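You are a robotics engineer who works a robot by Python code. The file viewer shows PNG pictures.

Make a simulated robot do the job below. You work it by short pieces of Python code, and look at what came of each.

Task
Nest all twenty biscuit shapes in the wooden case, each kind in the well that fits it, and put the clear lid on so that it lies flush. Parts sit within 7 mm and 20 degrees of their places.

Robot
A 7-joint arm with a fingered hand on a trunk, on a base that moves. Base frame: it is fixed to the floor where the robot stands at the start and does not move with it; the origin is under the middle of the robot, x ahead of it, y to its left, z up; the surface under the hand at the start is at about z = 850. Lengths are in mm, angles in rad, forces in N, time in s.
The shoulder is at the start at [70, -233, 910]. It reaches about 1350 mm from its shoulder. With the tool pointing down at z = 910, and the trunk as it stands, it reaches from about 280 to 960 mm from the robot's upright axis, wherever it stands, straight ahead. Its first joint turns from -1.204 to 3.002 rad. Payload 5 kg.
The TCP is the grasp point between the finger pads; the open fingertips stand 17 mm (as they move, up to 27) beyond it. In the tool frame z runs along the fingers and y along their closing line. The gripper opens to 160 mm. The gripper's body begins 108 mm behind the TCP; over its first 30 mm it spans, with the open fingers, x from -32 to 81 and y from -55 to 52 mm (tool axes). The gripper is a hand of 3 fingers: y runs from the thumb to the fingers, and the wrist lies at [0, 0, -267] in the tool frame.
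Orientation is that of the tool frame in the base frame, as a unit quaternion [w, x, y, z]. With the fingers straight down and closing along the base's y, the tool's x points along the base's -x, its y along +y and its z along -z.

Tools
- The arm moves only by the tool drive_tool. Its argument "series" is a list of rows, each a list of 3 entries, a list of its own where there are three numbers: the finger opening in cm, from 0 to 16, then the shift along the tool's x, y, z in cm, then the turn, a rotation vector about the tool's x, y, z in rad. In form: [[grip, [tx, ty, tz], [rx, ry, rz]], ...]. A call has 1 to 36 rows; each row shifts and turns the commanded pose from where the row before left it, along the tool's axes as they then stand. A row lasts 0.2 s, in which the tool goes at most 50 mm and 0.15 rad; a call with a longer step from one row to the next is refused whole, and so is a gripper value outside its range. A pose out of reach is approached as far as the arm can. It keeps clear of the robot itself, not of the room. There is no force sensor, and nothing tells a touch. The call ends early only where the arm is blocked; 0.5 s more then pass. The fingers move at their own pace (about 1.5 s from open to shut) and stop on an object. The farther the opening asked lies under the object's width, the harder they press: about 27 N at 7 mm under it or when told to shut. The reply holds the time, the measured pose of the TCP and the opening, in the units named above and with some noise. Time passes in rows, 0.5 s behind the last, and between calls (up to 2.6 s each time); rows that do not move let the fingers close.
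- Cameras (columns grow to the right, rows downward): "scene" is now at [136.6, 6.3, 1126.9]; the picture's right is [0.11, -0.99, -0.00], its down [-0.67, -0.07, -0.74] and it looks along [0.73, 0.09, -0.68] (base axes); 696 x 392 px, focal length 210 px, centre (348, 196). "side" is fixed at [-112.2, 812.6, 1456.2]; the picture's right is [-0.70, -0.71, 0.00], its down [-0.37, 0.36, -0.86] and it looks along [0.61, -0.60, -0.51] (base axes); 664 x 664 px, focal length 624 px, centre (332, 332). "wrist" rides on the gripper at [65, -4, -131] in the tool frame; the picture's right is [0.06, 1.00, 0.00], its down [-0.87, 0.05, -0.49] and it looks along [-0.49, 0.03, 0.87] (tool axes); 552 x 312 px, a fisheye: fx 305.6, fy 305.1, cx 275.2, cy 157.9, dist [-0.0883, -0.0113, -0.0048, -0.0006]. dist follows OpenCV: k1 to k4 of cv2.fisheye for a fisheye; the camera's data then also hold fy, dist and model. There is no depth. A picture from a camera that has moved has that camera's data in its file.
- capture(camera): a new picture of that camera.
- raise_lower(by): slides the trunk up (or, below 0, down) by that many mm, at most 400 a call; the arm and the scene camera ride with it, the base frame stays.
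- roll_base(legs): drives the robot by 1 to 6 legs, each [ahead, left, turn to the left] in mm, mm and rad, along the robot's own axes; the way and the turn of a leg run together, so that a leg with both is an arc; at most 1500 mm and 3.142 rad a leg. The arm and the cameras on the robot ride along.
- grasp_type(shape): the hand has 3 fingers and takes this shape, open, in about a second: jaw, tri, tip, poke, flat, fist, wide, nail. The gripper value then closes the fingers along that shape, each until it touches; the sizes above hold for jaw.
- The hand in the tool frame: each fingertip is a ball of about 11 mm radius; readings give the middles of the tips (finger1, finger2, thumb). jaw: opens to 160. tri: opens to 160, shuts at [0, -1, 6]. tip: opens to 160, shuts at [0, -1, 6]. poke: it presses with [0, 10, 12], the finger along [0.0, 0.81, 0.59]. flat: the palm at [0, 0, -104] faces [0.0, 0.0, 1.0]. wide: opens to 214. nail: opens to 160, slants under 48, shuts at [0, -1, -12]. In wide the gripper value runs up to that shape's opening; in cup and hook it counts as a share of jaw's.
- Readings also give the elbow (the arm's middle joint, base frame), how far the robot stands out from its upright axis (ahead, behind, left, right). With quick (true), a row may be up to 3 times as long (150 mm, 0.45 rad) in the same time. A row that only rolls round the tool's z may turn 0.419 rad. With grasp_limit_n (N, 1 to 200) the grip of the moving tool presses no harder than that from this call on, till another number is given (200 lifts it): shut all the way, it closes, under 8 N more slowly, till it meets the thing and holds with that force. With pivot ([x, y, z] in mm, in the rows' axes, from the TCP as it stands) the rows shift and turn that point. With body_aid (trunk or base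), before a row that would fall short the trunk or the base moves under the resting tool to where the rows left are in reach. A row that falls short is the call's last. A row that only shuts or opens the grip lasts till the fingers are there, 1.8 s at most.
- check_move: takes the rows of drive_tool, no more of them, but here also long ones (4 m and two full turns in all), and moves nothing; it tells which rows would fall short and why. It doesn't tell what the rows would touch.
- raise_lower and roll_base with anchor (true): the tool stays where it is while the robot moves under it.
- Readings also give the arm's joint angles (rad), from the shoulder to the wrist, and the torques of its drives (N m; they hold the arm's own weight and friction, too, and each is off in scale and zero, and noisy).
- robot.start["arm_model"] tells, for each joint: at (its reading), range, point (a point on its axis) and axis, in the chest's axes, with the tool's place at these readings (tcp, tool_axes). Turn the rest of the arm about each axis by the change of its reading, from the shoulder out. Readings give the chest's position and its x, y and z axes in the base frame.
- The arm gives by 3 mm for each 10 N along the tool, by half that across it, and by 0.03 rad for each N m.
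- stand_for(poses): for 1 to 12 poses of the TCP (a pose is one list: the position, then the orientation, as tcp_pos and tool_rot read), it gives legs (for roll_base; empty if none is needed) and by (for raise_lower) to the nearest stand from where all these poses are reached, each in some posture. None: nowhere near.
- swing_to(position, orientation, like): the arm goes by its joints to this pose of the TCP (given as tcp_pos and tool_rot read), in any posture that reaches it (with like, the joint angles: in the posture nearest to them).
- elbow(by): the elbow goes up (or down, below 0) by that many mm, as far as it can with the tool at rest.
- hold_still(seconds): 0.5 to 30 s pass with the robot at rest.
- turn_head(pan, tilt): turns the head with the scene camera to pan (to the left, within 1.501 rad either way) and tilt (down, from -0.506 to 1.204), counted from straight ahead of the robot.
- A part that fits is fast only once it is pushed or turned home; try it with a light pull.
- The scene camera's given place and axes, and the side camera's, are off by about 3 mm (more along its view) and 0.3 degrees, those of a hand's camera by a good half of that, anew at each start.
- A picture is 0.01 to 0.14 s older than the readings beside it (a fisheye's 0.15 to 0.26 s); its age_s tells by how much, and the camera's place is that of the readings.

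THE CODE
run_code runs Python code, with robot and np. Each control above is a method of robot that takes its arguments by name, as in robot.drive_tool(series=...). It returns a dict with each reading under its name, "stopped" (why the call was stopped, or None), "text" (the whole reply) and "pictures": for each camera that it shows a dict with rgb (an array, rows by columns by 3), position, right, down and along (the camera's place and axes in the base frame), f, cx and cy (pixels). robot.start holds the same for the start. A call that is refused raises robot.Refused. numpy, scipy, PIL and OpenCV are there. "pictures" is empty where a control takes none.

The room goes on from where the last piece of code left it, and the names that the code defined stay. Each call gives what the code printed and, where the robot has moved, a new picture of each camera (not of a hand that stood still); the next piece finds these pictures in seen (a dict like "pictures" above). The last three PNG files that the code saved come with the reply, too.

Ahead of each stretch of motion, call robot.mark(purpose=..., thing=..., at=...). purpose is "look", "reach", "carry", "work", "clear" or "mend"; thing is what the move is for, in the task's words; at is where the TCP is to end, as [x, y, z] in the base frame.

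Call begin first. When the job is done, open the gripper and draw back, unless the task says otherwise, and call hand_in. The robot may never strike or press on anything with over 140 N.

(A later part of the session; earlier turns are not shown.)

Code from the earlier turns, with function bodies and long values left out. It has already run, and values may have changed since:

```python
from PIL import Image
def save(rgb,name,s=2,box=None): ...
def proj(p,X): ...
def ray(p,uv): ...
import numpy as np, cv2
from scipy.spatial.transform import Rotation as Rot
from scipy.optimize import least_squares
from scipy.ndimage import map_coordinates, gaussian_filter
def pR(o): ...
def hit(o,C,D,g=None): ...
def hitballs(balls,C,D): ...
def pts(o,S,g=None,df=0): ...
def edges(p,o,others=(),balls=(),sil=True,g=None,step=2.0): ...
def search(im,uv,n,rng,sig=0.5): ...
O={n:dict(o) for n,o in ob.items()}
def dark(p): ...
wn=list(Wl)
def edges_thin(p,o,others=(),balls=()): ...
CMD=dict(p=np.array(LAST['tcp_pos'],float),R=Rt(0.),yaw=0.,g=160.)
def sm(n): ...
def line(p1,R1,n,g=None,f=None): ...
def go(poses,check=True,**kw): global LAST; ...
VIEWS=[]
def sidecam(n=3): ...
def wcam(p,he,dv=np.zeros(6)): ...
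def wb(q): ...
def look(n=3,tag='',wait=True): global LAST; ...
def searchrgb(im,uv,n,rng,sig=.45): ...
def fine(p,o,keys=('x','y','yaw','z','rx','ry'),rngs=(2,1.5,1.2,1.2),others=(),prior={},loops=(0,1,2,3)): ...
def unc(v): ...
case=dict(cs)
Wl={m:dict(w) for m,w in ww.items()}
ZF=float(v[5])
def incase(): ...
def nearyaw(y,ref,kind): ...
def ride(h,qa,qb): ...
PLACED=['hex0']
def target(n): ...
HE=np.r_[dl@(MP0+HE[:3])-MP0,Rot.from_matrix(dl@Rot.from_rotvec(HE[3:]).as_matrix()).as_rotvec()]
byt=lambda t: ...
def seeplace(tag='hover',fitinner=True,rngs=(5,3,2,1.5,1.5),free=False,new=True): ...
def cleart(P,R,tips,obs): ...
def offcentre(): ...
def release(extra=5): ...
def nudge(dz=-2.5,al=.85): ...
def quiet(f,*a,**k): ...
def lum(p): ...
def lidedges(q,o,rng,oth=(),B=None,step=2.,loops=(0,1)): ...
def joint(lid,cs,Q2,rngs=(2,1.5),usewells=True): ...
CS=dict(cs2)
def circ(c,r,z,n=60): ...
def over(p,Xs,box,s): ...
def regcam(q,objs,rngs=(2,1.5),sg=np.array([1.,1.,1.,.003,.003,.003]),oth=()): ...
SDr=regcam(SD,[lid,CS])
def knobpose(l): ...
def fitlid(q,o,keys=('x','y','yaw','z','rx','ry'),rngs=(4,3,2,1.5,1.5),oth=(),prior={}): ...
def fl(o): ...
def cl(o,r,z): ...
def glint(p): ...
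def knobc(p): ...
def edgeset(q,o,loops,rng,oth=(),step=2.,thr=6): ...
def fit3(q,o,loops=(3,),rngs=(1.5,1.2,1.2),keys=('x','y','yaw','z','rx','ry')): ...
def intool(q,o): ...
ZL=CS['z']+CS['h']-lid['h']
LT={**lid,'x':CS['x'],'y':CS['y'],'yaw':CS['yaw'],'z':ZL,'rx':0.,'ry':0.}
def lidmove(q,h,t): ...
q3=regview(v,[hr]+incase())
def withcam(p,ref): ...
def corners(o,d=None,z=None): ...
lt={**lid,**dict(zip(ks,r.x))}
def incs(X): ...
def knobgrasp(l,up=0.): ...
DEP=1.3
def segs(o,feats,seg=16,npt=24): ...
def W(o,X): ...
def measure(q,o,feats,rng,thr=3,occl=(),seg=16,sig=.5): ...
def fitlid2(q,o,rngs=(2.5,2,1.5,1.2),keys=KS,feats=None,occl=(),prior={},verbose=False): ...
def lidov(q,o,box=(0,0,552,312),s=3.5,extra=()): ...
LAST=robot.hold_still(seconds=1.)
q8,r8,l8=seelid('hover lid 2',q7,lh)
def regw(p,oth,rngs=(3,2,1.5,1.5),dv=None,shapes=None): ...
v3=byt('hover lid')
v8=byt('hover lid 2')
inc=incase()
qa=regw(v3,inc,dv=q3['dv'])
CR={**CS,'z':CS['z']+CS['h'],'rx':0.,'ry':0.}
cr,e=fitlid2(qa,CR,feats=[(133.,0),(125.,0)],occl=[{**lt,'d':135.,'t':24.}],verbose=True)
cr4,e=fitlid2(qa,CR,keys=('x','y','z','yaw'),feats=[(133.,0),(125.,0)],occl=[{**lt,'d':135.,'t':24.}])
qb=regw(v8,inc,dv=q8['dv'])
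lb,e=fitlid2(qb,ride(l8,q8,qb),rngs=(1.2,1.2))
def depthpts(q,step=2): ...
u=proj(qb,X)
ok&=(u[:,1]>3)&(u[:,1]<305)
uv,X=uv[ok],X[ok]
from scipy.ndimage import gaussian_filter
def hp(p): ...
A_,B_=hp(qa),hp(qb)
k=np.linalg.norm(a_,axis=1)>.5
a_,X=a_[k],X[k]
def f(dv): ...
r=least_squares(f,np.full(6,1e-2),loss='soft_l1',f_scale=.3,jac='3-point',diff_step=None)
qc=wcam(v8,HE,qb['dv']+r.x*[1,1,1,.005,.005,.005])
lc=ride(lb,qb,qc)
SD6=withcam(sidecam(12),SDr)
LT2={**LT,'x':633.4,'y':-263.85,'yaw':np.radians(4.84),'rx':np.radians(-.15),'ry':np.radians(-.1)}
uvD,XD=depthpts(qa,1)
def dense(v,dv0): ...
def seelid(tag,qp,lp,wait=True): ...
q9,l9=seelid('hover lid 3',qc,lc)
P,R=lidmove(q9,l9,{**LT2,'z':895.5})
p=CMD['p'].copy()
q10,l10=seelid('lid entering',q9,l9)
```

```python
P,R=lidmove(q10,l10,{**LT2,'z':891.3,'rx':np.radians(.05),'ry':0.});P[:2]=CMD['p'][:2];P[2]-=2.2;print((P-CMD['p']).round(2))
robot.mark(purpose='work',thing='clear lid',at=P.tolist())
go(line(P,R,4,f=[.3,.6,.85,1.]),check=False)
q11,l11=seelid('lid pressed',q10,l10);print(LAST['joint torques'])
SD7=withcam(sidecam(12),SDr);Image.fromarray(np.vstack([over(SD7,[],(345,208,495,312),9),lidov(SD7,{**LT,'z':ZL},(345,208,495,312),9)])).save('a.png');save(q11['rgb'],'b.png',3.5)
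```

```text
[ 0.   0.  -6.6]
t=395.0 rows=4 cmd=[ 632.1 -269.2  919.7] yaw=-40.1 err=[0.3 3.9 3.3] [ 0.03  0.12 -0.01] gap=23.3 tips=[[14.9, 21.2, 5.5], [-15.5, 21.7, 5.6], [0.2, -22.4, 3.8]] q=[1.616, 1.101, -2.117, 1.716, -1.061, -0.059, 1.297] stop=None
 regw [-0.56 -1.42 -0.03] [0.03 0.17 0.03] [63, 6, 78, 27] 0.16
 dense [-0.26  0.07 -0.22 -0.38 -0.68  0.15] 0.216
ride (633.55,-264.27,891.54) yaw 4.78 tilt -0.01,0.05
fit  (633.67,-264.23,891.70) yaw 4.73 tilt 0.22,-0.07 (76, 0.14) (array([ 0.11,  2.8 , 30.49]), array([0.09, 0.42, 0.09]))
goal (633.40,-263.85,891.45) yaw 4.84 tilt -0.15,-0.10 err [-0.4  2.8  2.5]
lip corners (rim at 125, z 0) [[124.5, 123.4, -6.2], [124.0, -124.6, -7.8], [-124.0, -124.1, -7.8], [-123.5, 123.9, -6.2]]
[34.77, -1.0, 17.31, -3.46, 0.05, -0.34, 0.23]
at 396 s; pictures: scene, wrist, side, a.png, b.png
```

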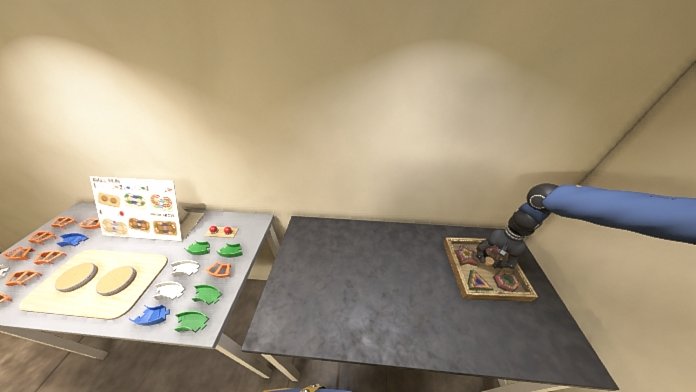

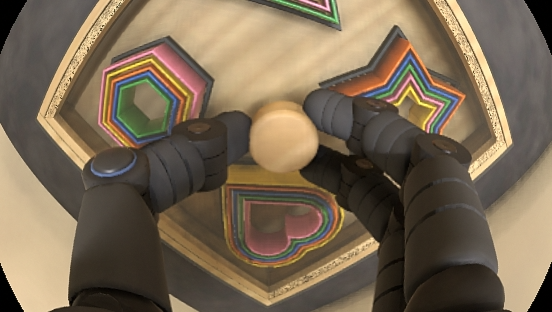

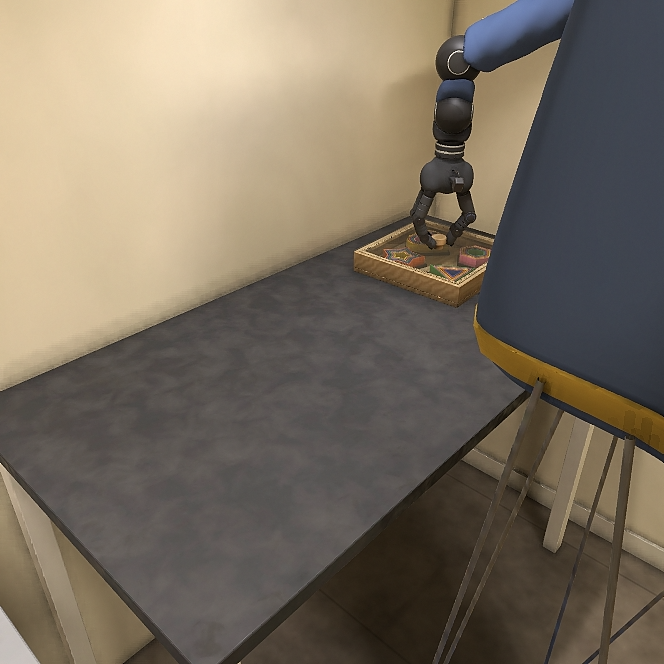

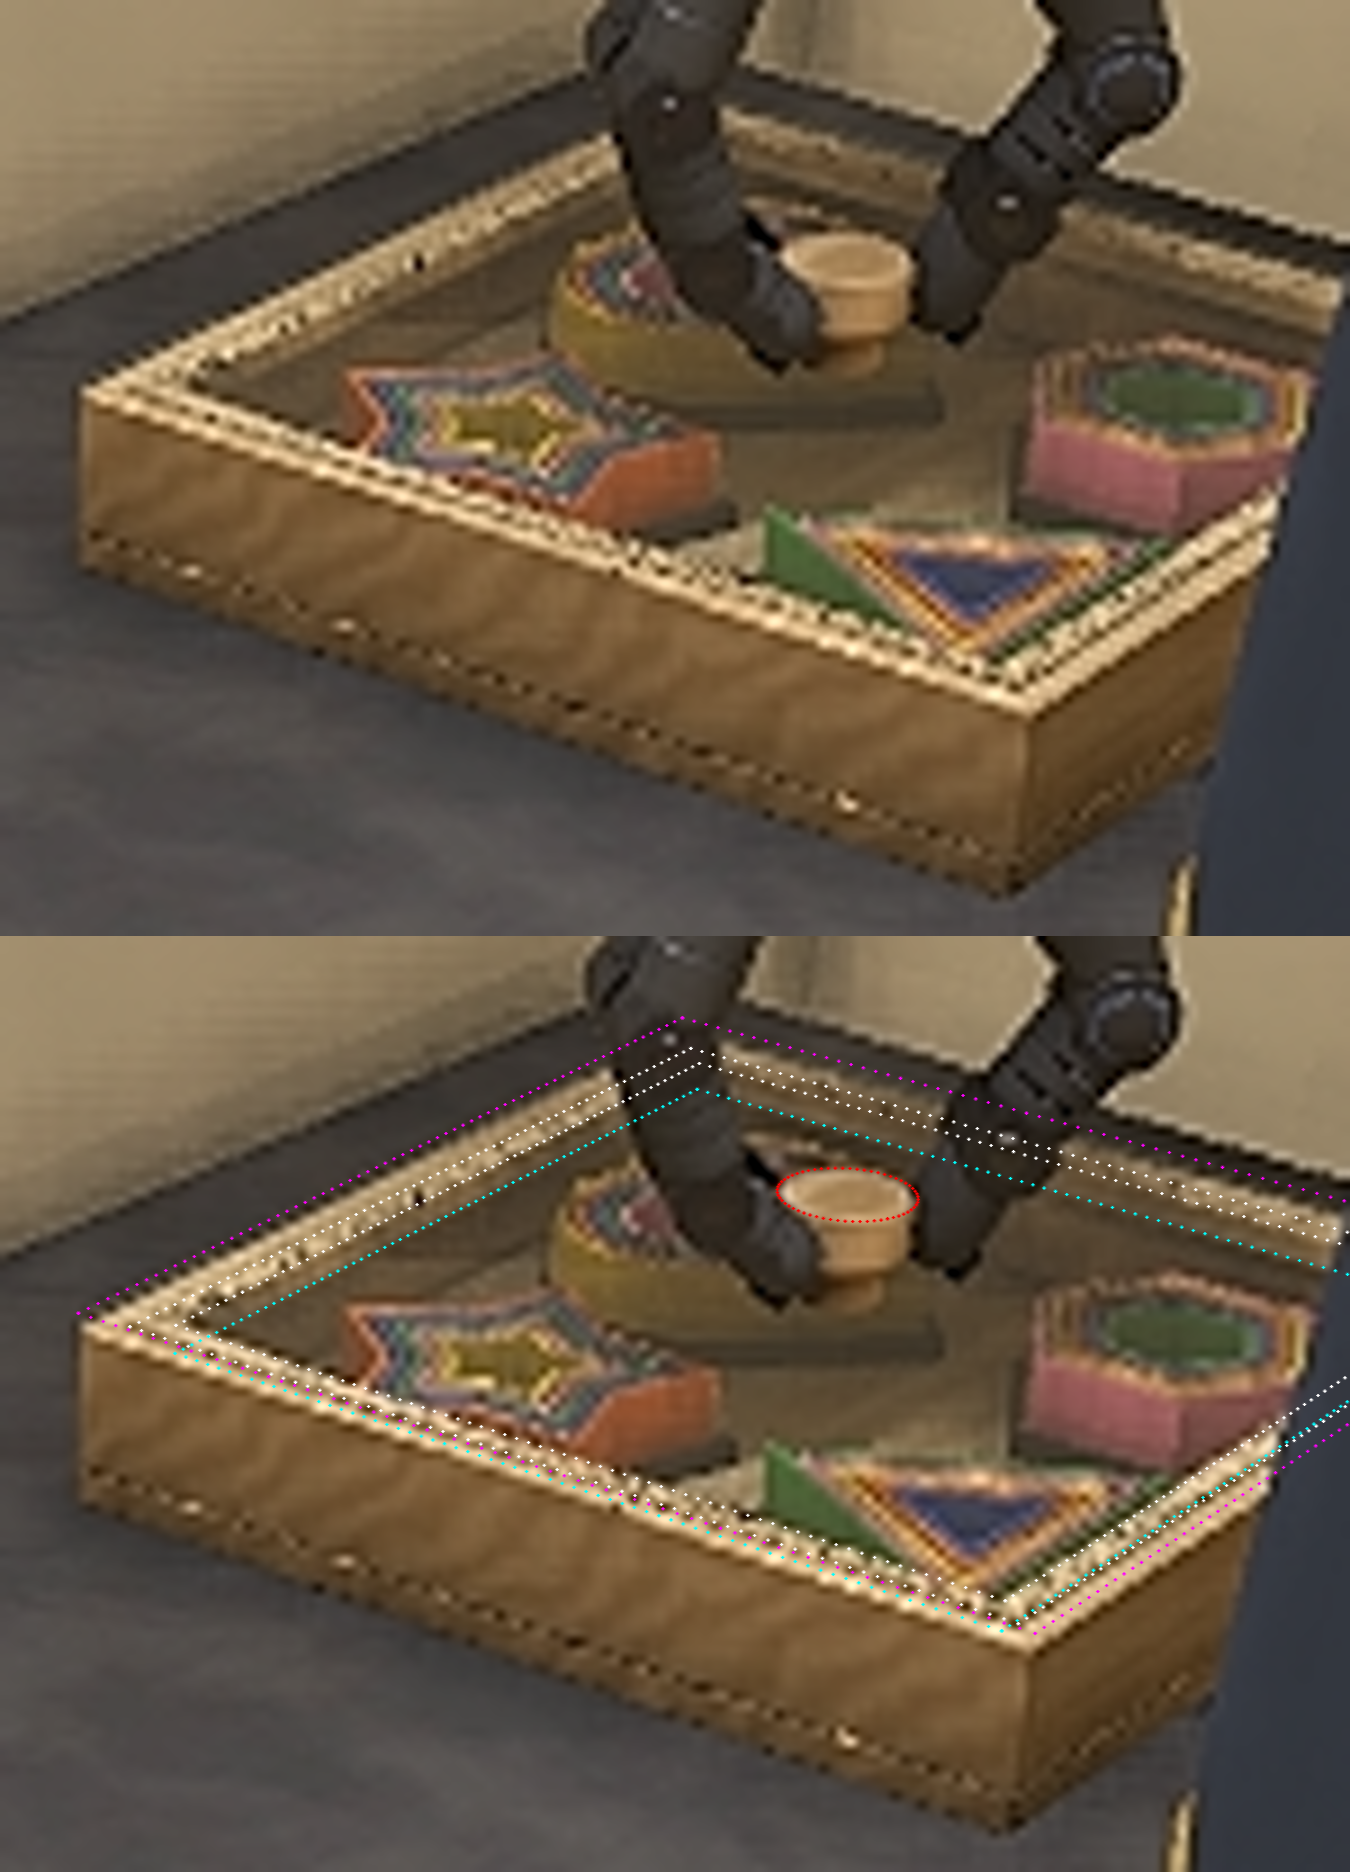

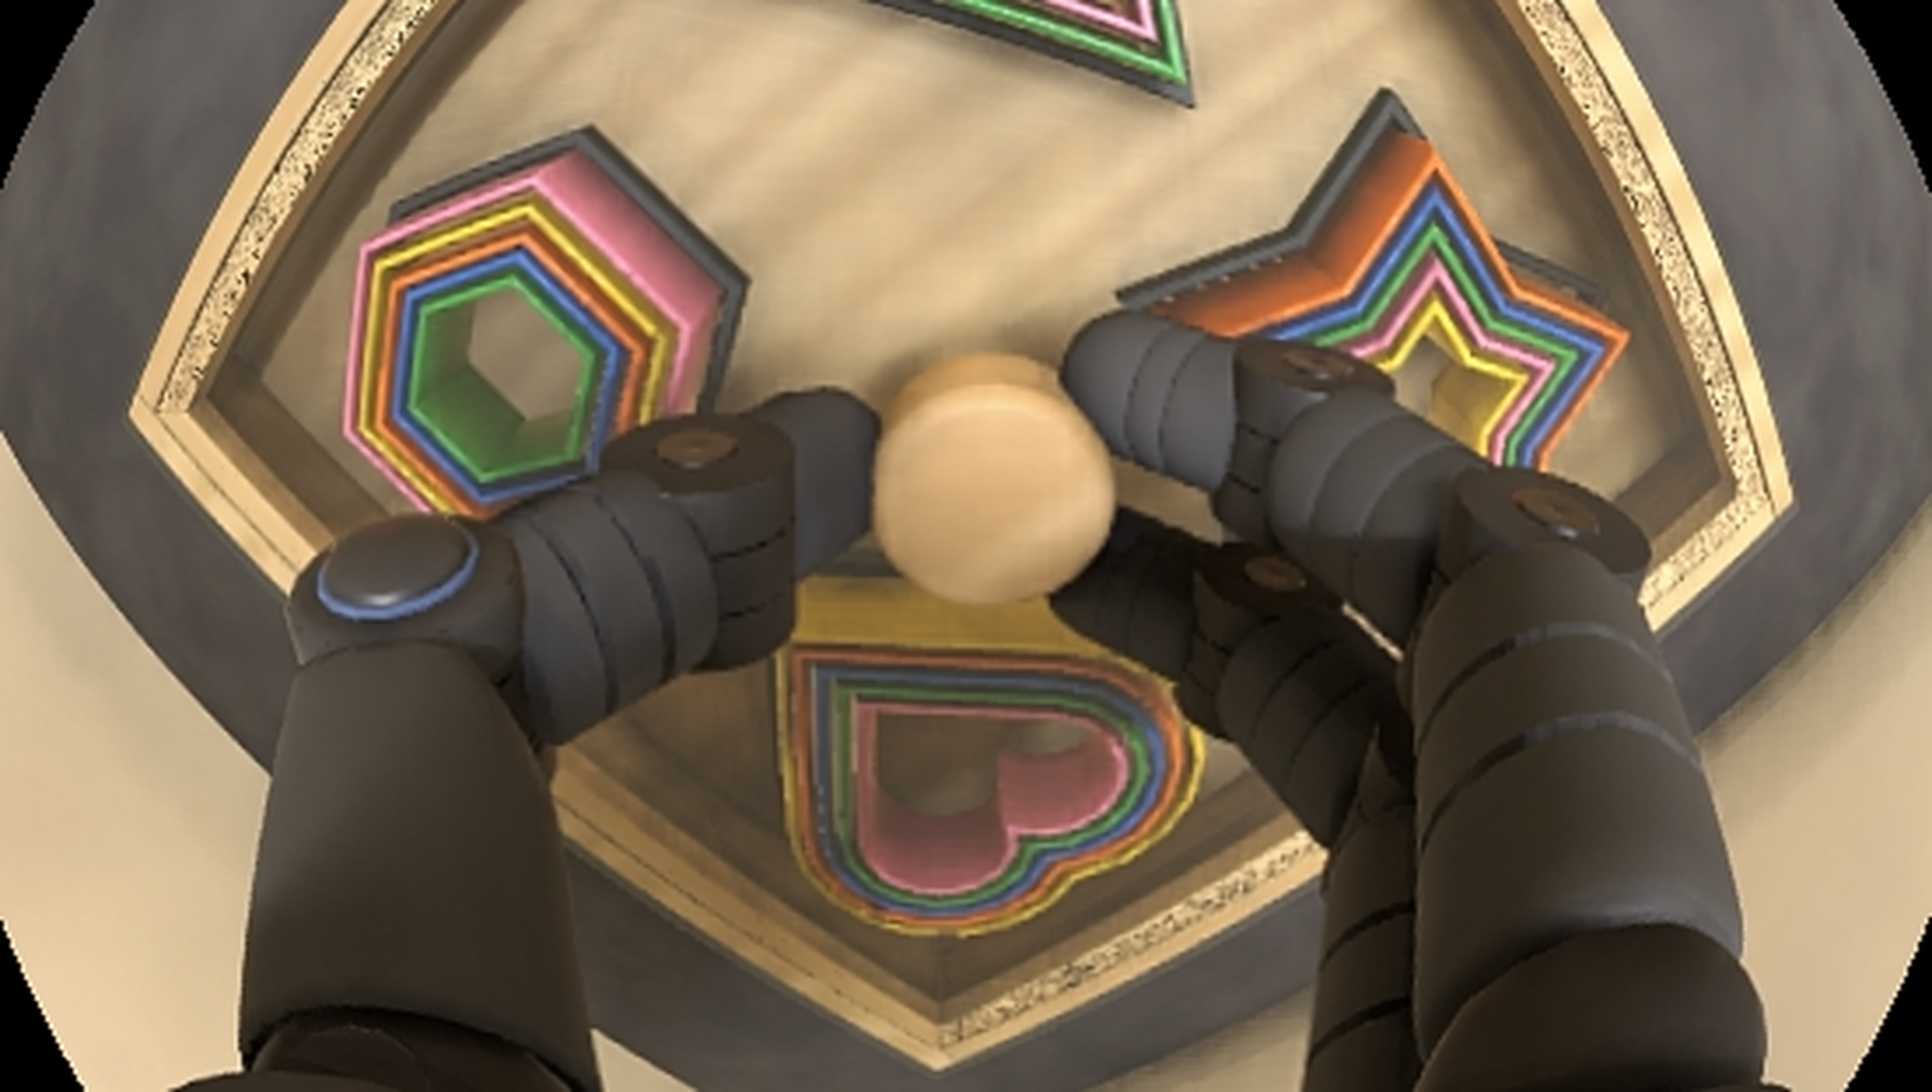

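```python
p=CMD['p']+[0,0,2.4];R=CMD['R'];Pe=np.array([655.,-275.,1090.])
robot.mark(purpose='clear',thing='clear lid',at=Pe.tolist())
ps=[(0,p,R),(48,p,R)]
zs=sm(9);hs=np.r_[0,0,sm(7)]
ps+=[(48 if i<2 else 100,np.r_[p[:2]+(Pe[:2]-p[:2])*hs[i],p[2]+(Pe[2]-p[2])*zs[i]],R) for i in range(9)]
go(ps)
qf=look(5,'final');save(qf['rgb'],'a.png',5,(100,0,460,312))
SD8=withcam(sidecam(12),SDr);Image.fromarray(np.vstack([over(SD8,[],(345,208,495,312),9),lidov(SD8,{**LT,'z':ZL},(345,208,495,312),9)])).save('b.png')
```

```text
t=398.8 rows=11 cmd=[ 655. -275. 1090.] yaw=-40.1 err=[-1.1  2.7  0.9] [ 0.14  0.08 -0.12] gap=97.9 tips=[[15.4, 59.6, 5.2], [-15.3, 59.9, 7.6], [0.9, -61.6, 4.5]] q=[1.843, 1.141, -2.042, 1.77, -1.323, 0.056, 1.312] stop=None
at 399 s; pictures: scene, wrist, side, a.png, b.png
```

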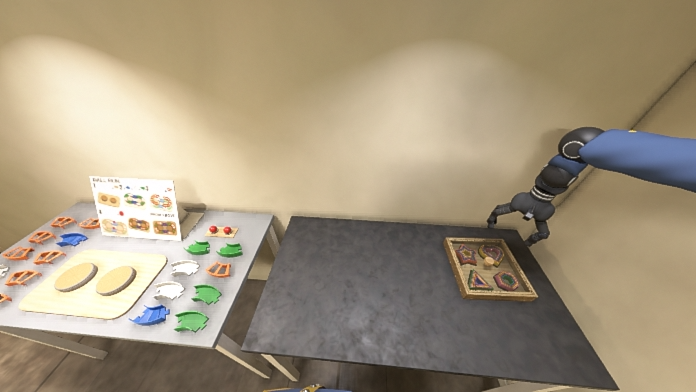

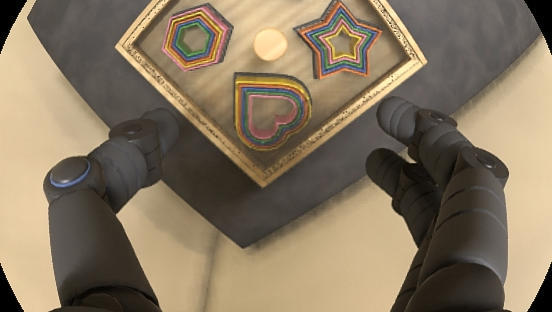

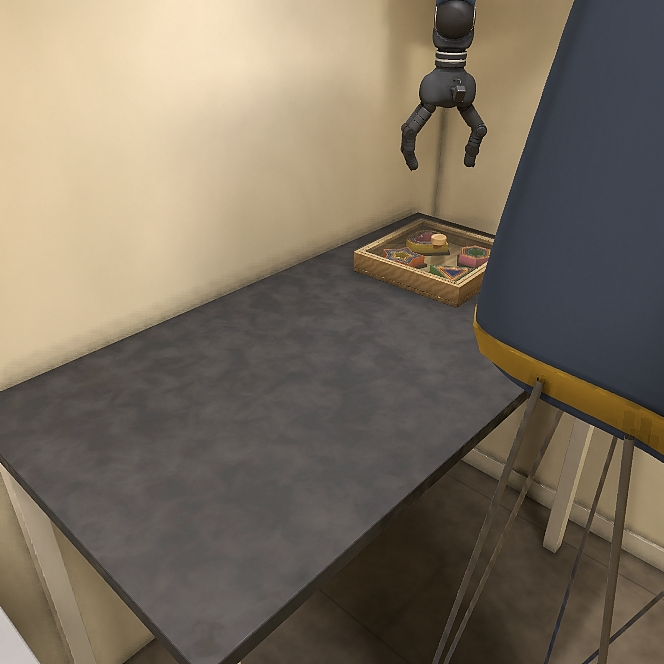

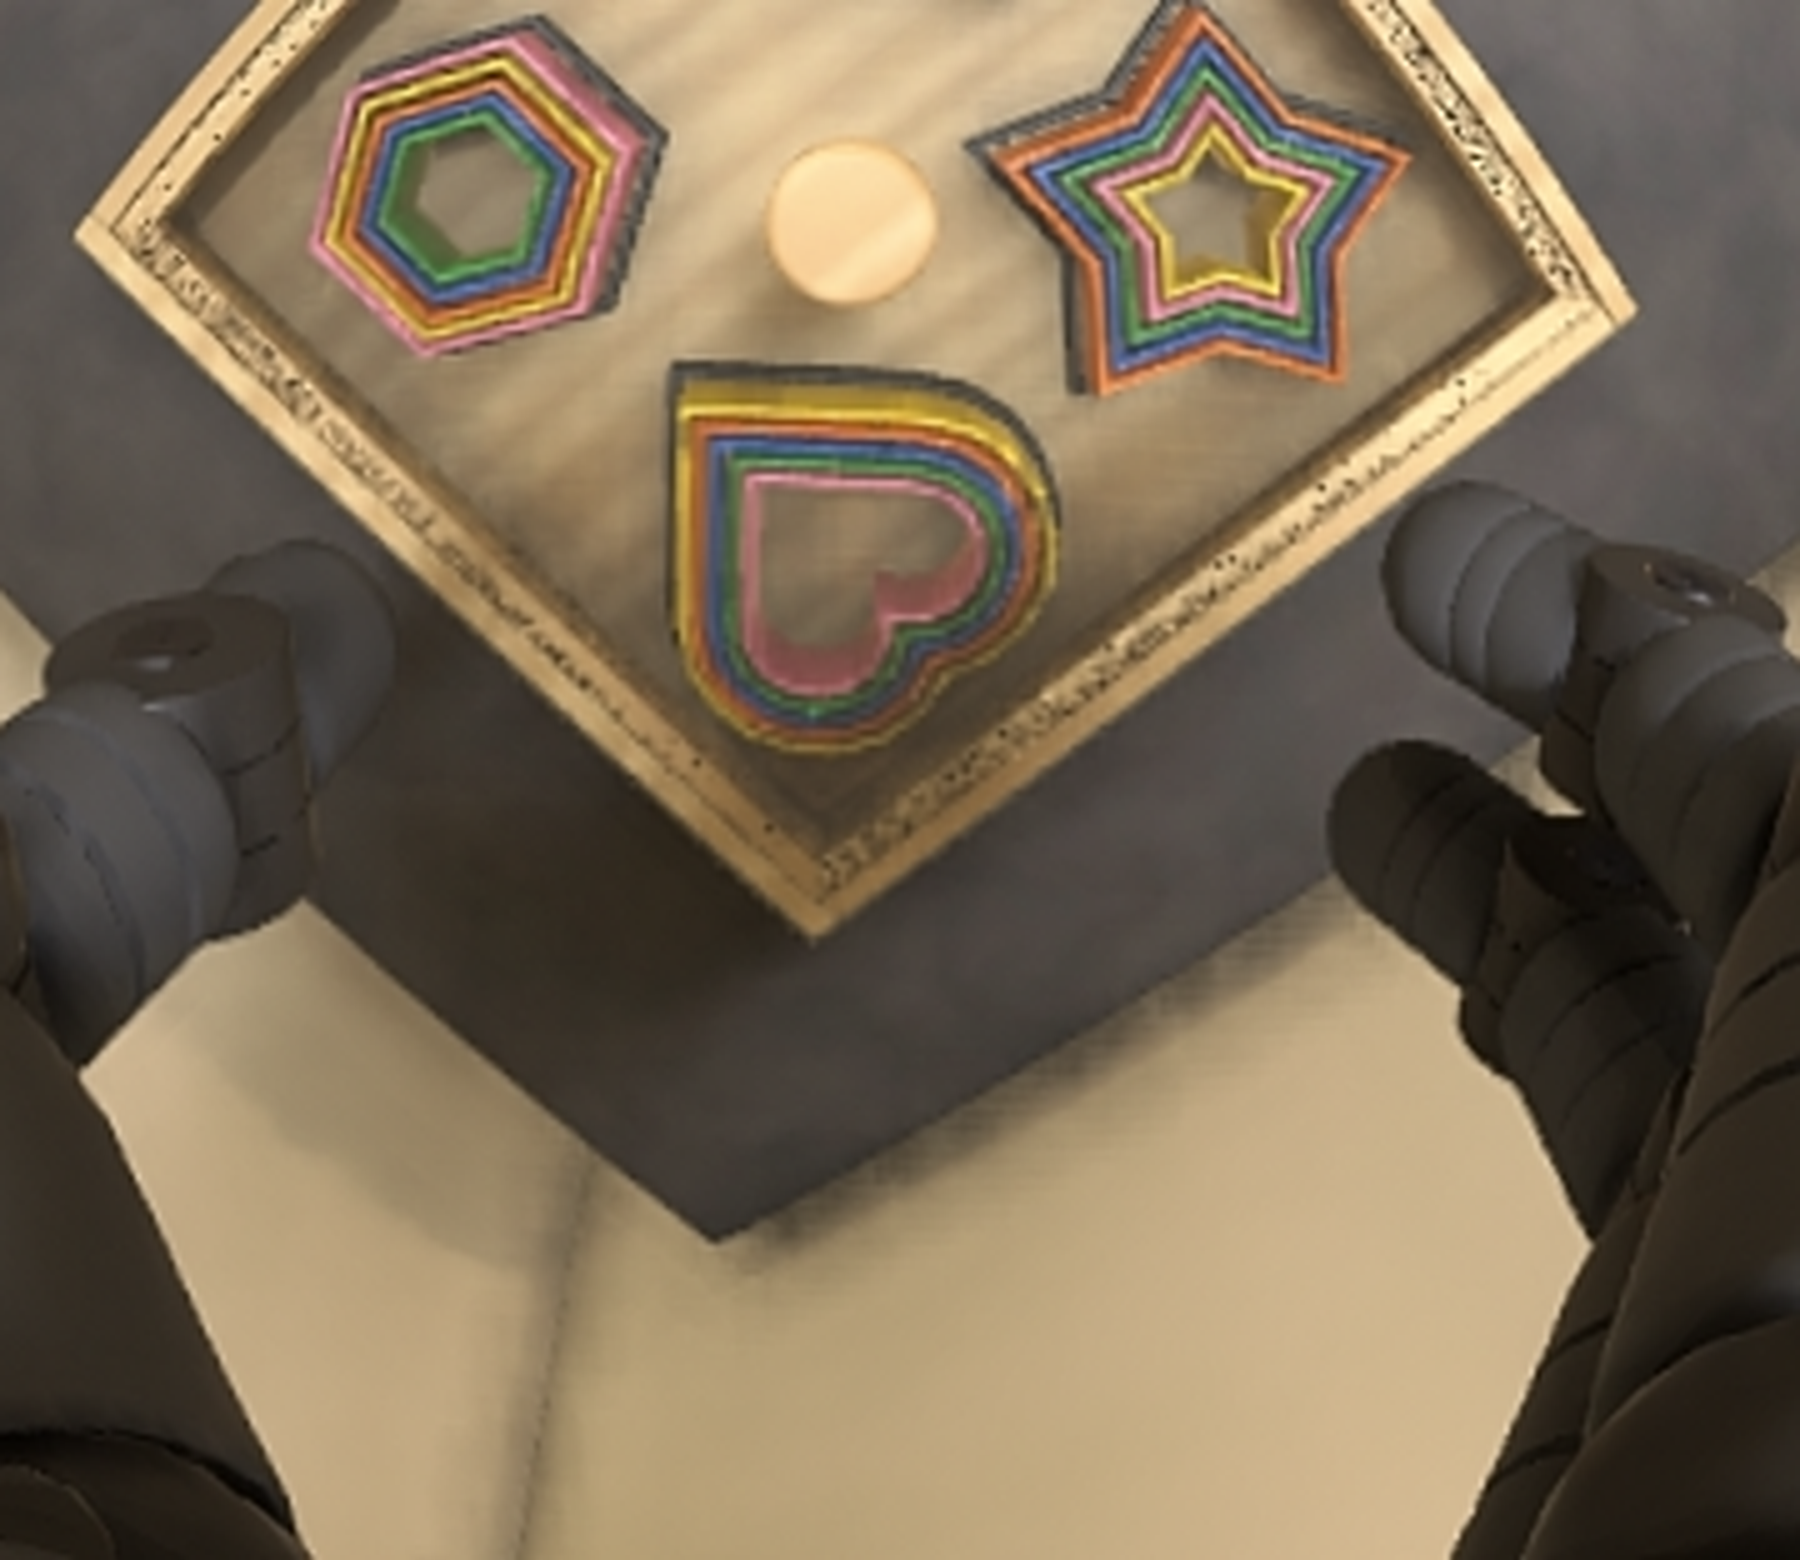

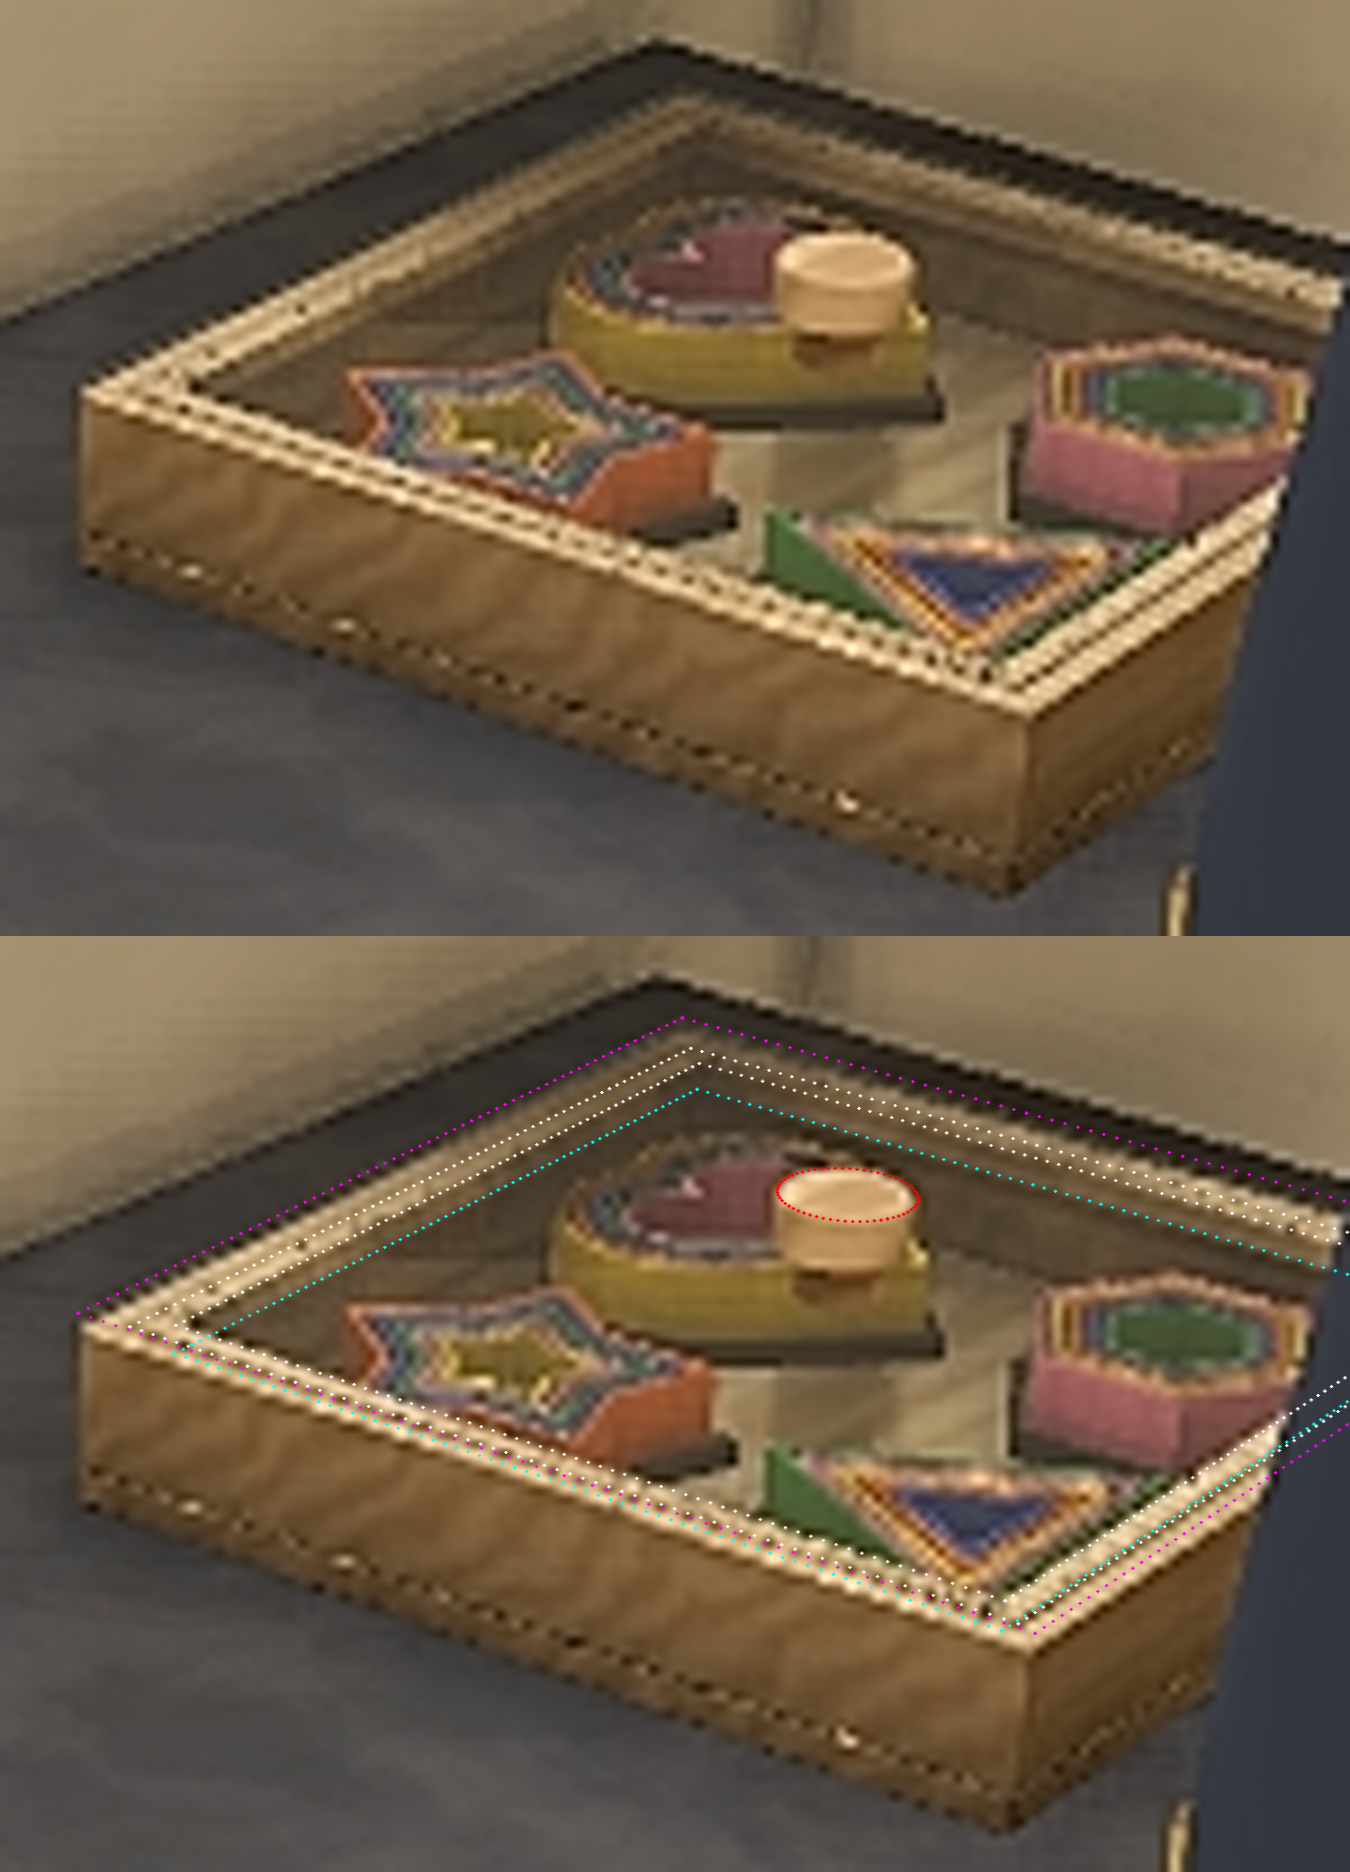

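```python
vf=byt('final');qq=regw(vf,inc)
for n_ in PLACED:
    o=O[n_];t=target(n_);src='last seen'
    if o['kind']!='tri':
        b,e=fine(qq,o,('x','y','yaw'),(1.2,1.),others=[O[m] for m in PLACED if m!=n_],loops=(0,1))
        if e: o=b;src='final picture'
    print(n_,round(float(np.hypot(o['x']-t['x'],o['y']-t['y'])),1),'mm',round(float(np.degrees(nearyaw(o['yaw'],t['yaw'],o['kind'])-t['yaw'])),1),'deg',src)
b,e=fitlid2(qq,{**LT,'z':ZL},rngs=(1.2,1.,1.));print('lid',fl(b),e,'| seated would be',fl(LT))
print(len(PLACED))
```

```text
regw [ 0.48 -0.46 -0.81] [-0.03  0.04 -0.04] [99, 62, 79] 0.13
hex0 0.5 mm -0.8 deg final picture
hex1 1.5 mm -1.7 deg final picture
hex2 1.4 mm -0.8 deg final picture
hex3 0.9 mm -0.5 deg final picture
hex4 0.3 mm 0.0 deg final picture
heart0 0.4 mm 0.3 deg final picture
heart1 0.7 mm -0.8 deg final picture
heart2 1.0 mm 0.0 deg final picture
heart3 0.5 mm 0.4 deg final picture
heart4 1.1 mm 0.2 deg final picture
star0 0.9 mm -0.2 deg final picture
star1 0.8 mm 0.3 deg final picture
star2 0.5 mm 0.0 deg final picture
star3 0.9 mm -0.2 deg final picture
star4 1.0 mm 0.2 deg final picture
tri0 1.7 mm 0.0 deg last seen
tri1 1.9 mm 0.2 deg last seen
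tri2 2.1 mm 0.1 deg last seen
tri3 1.3 mm -0.2 deg last seen
tri4 0.7 mm -0.2 deg last seen
lid (631.37,-265.12,892.31) yaw 5.32 tilt 1.91,-2.01 (81, 0.24) | seated would be (633.16,-263.54,891.45) yaw 4.86 tilt 0.00,0.00
20
at 399 s; pictures: none, as the robot has not moved
```

```python
def shift(A,B,box):
    a_=A['rgb'][box[1]:box[3],box[0]:box[2]].mean(2);yy,xx=np.mgrid[box[1]:box[3],box[0]:box[2]];Bm=B['rgb'].mean(2);best=[]
    for dy in np.arange(-4,4.01,.1):
        b_=map_coordinates(Bm,[yy+dy,xx],order=3);best.append((np.corrcoef(a_.ravel(),b_.ravel())[0,1],dy))
    c,dy=max(best);return round(float(dy)*2.4,1),round(float(c),2)
for nm_,box in(('far-left corner',(356,244,378,256)),('far side',(382,228,402,242)),('right side',(465,228,488,244)),('near-left corner',(448,278,468,288)),('near side',(470,266,484,278)),('knob',(436,233,446,245))):
    print(nm_,'mm shift pressed -> released',shift(SD7,SD8,box))
ideal={**LT,'x':633.4,'y':-263.9,'z':ZL}
M=measure(qq,ideal,[(116.,ideal['h']),(116.,-DEP)],2.)
for fi in(0,1): print([(sd,np.round([float((m[3]-proj(qq,W(ideal,m[2][None]))[0])@m[4]) for m in M if m[0]==fi and m[1]==sd],1).tolist()) for sd in range(4)])
Image.fromarray(np.vstack([lidov(qq,ideal,(100,0,460,200),4.8),lidov(qq,b,(100,0,460,200),4.8)])).save('a.png')
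```

```text
far-left corner mm shift pressed -> released (0.2, 0.91)
far side mm shift pressed -> released (0.2, 0.89)
right side mm shift pressed -> released (0.0, 0.93)
near-left corner mm shift pressed -> released (0.0, 0.88)
near side mm shift pressed -> released (0.2, 0.92)
knob mm shift pressed -> released (-0.2, 0.93)
[(0, [0.6, 0.4, 0.5, 0.2, 0.0, 0.0, -0.1, 0.1, -0.2, -0.2, -0.2, -0.3, -0.2, -0.3]), (1, [0.3, 0.3, 0.4, 0.1]), (2, [0.1, 0.1, -0.1]), (3, [0.6, 0.5, 0.6, 0.3, 0.2, 0.1, 0.1, -0.1, -0.1, -0.2, -0.2, -0.1, -0.4, -0.4])]
[(0, [-1.9, -2.0, -2.0, 0.1, -0.0, -0.1, -0.0, -0.1, -0.2]), (1, [-1.1, -1.1, -1.1, -1.4]), (2, [-1.4, -1.3, -1.4]), (3, [-2.0, -2.1, -0.1, 0.1, 0.2, 0.2, 0.1])]
at 399 s; pictures: a.png
```

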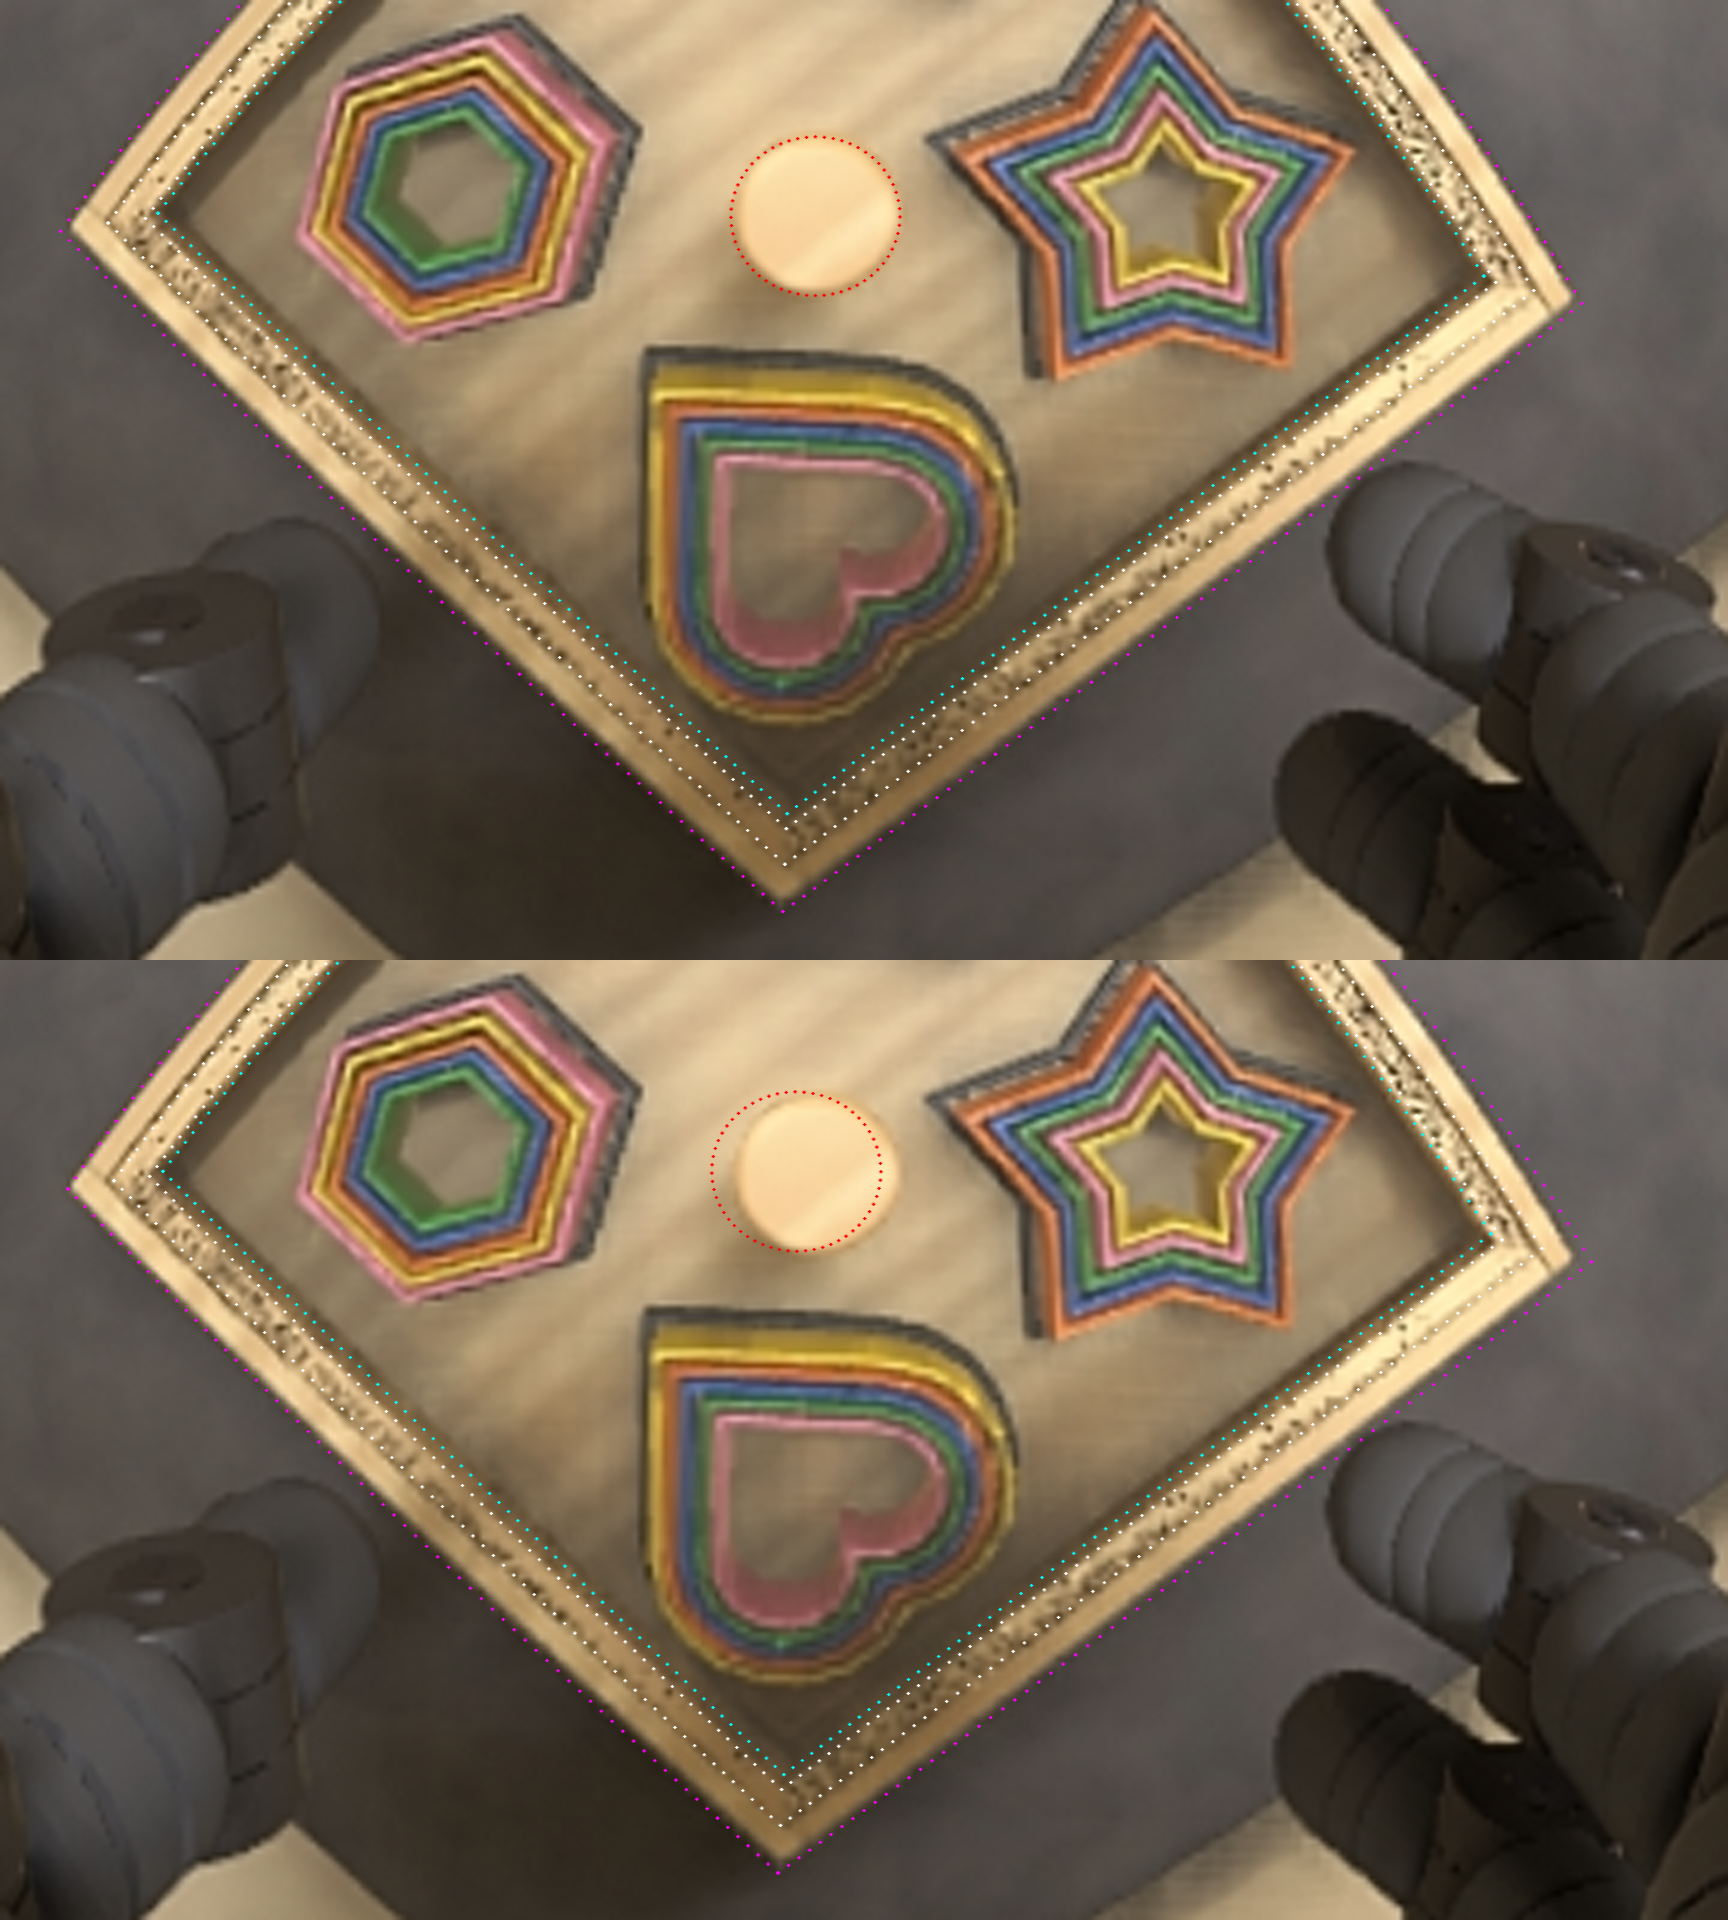

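Request:
hand_in()

```text
Handed in.
```

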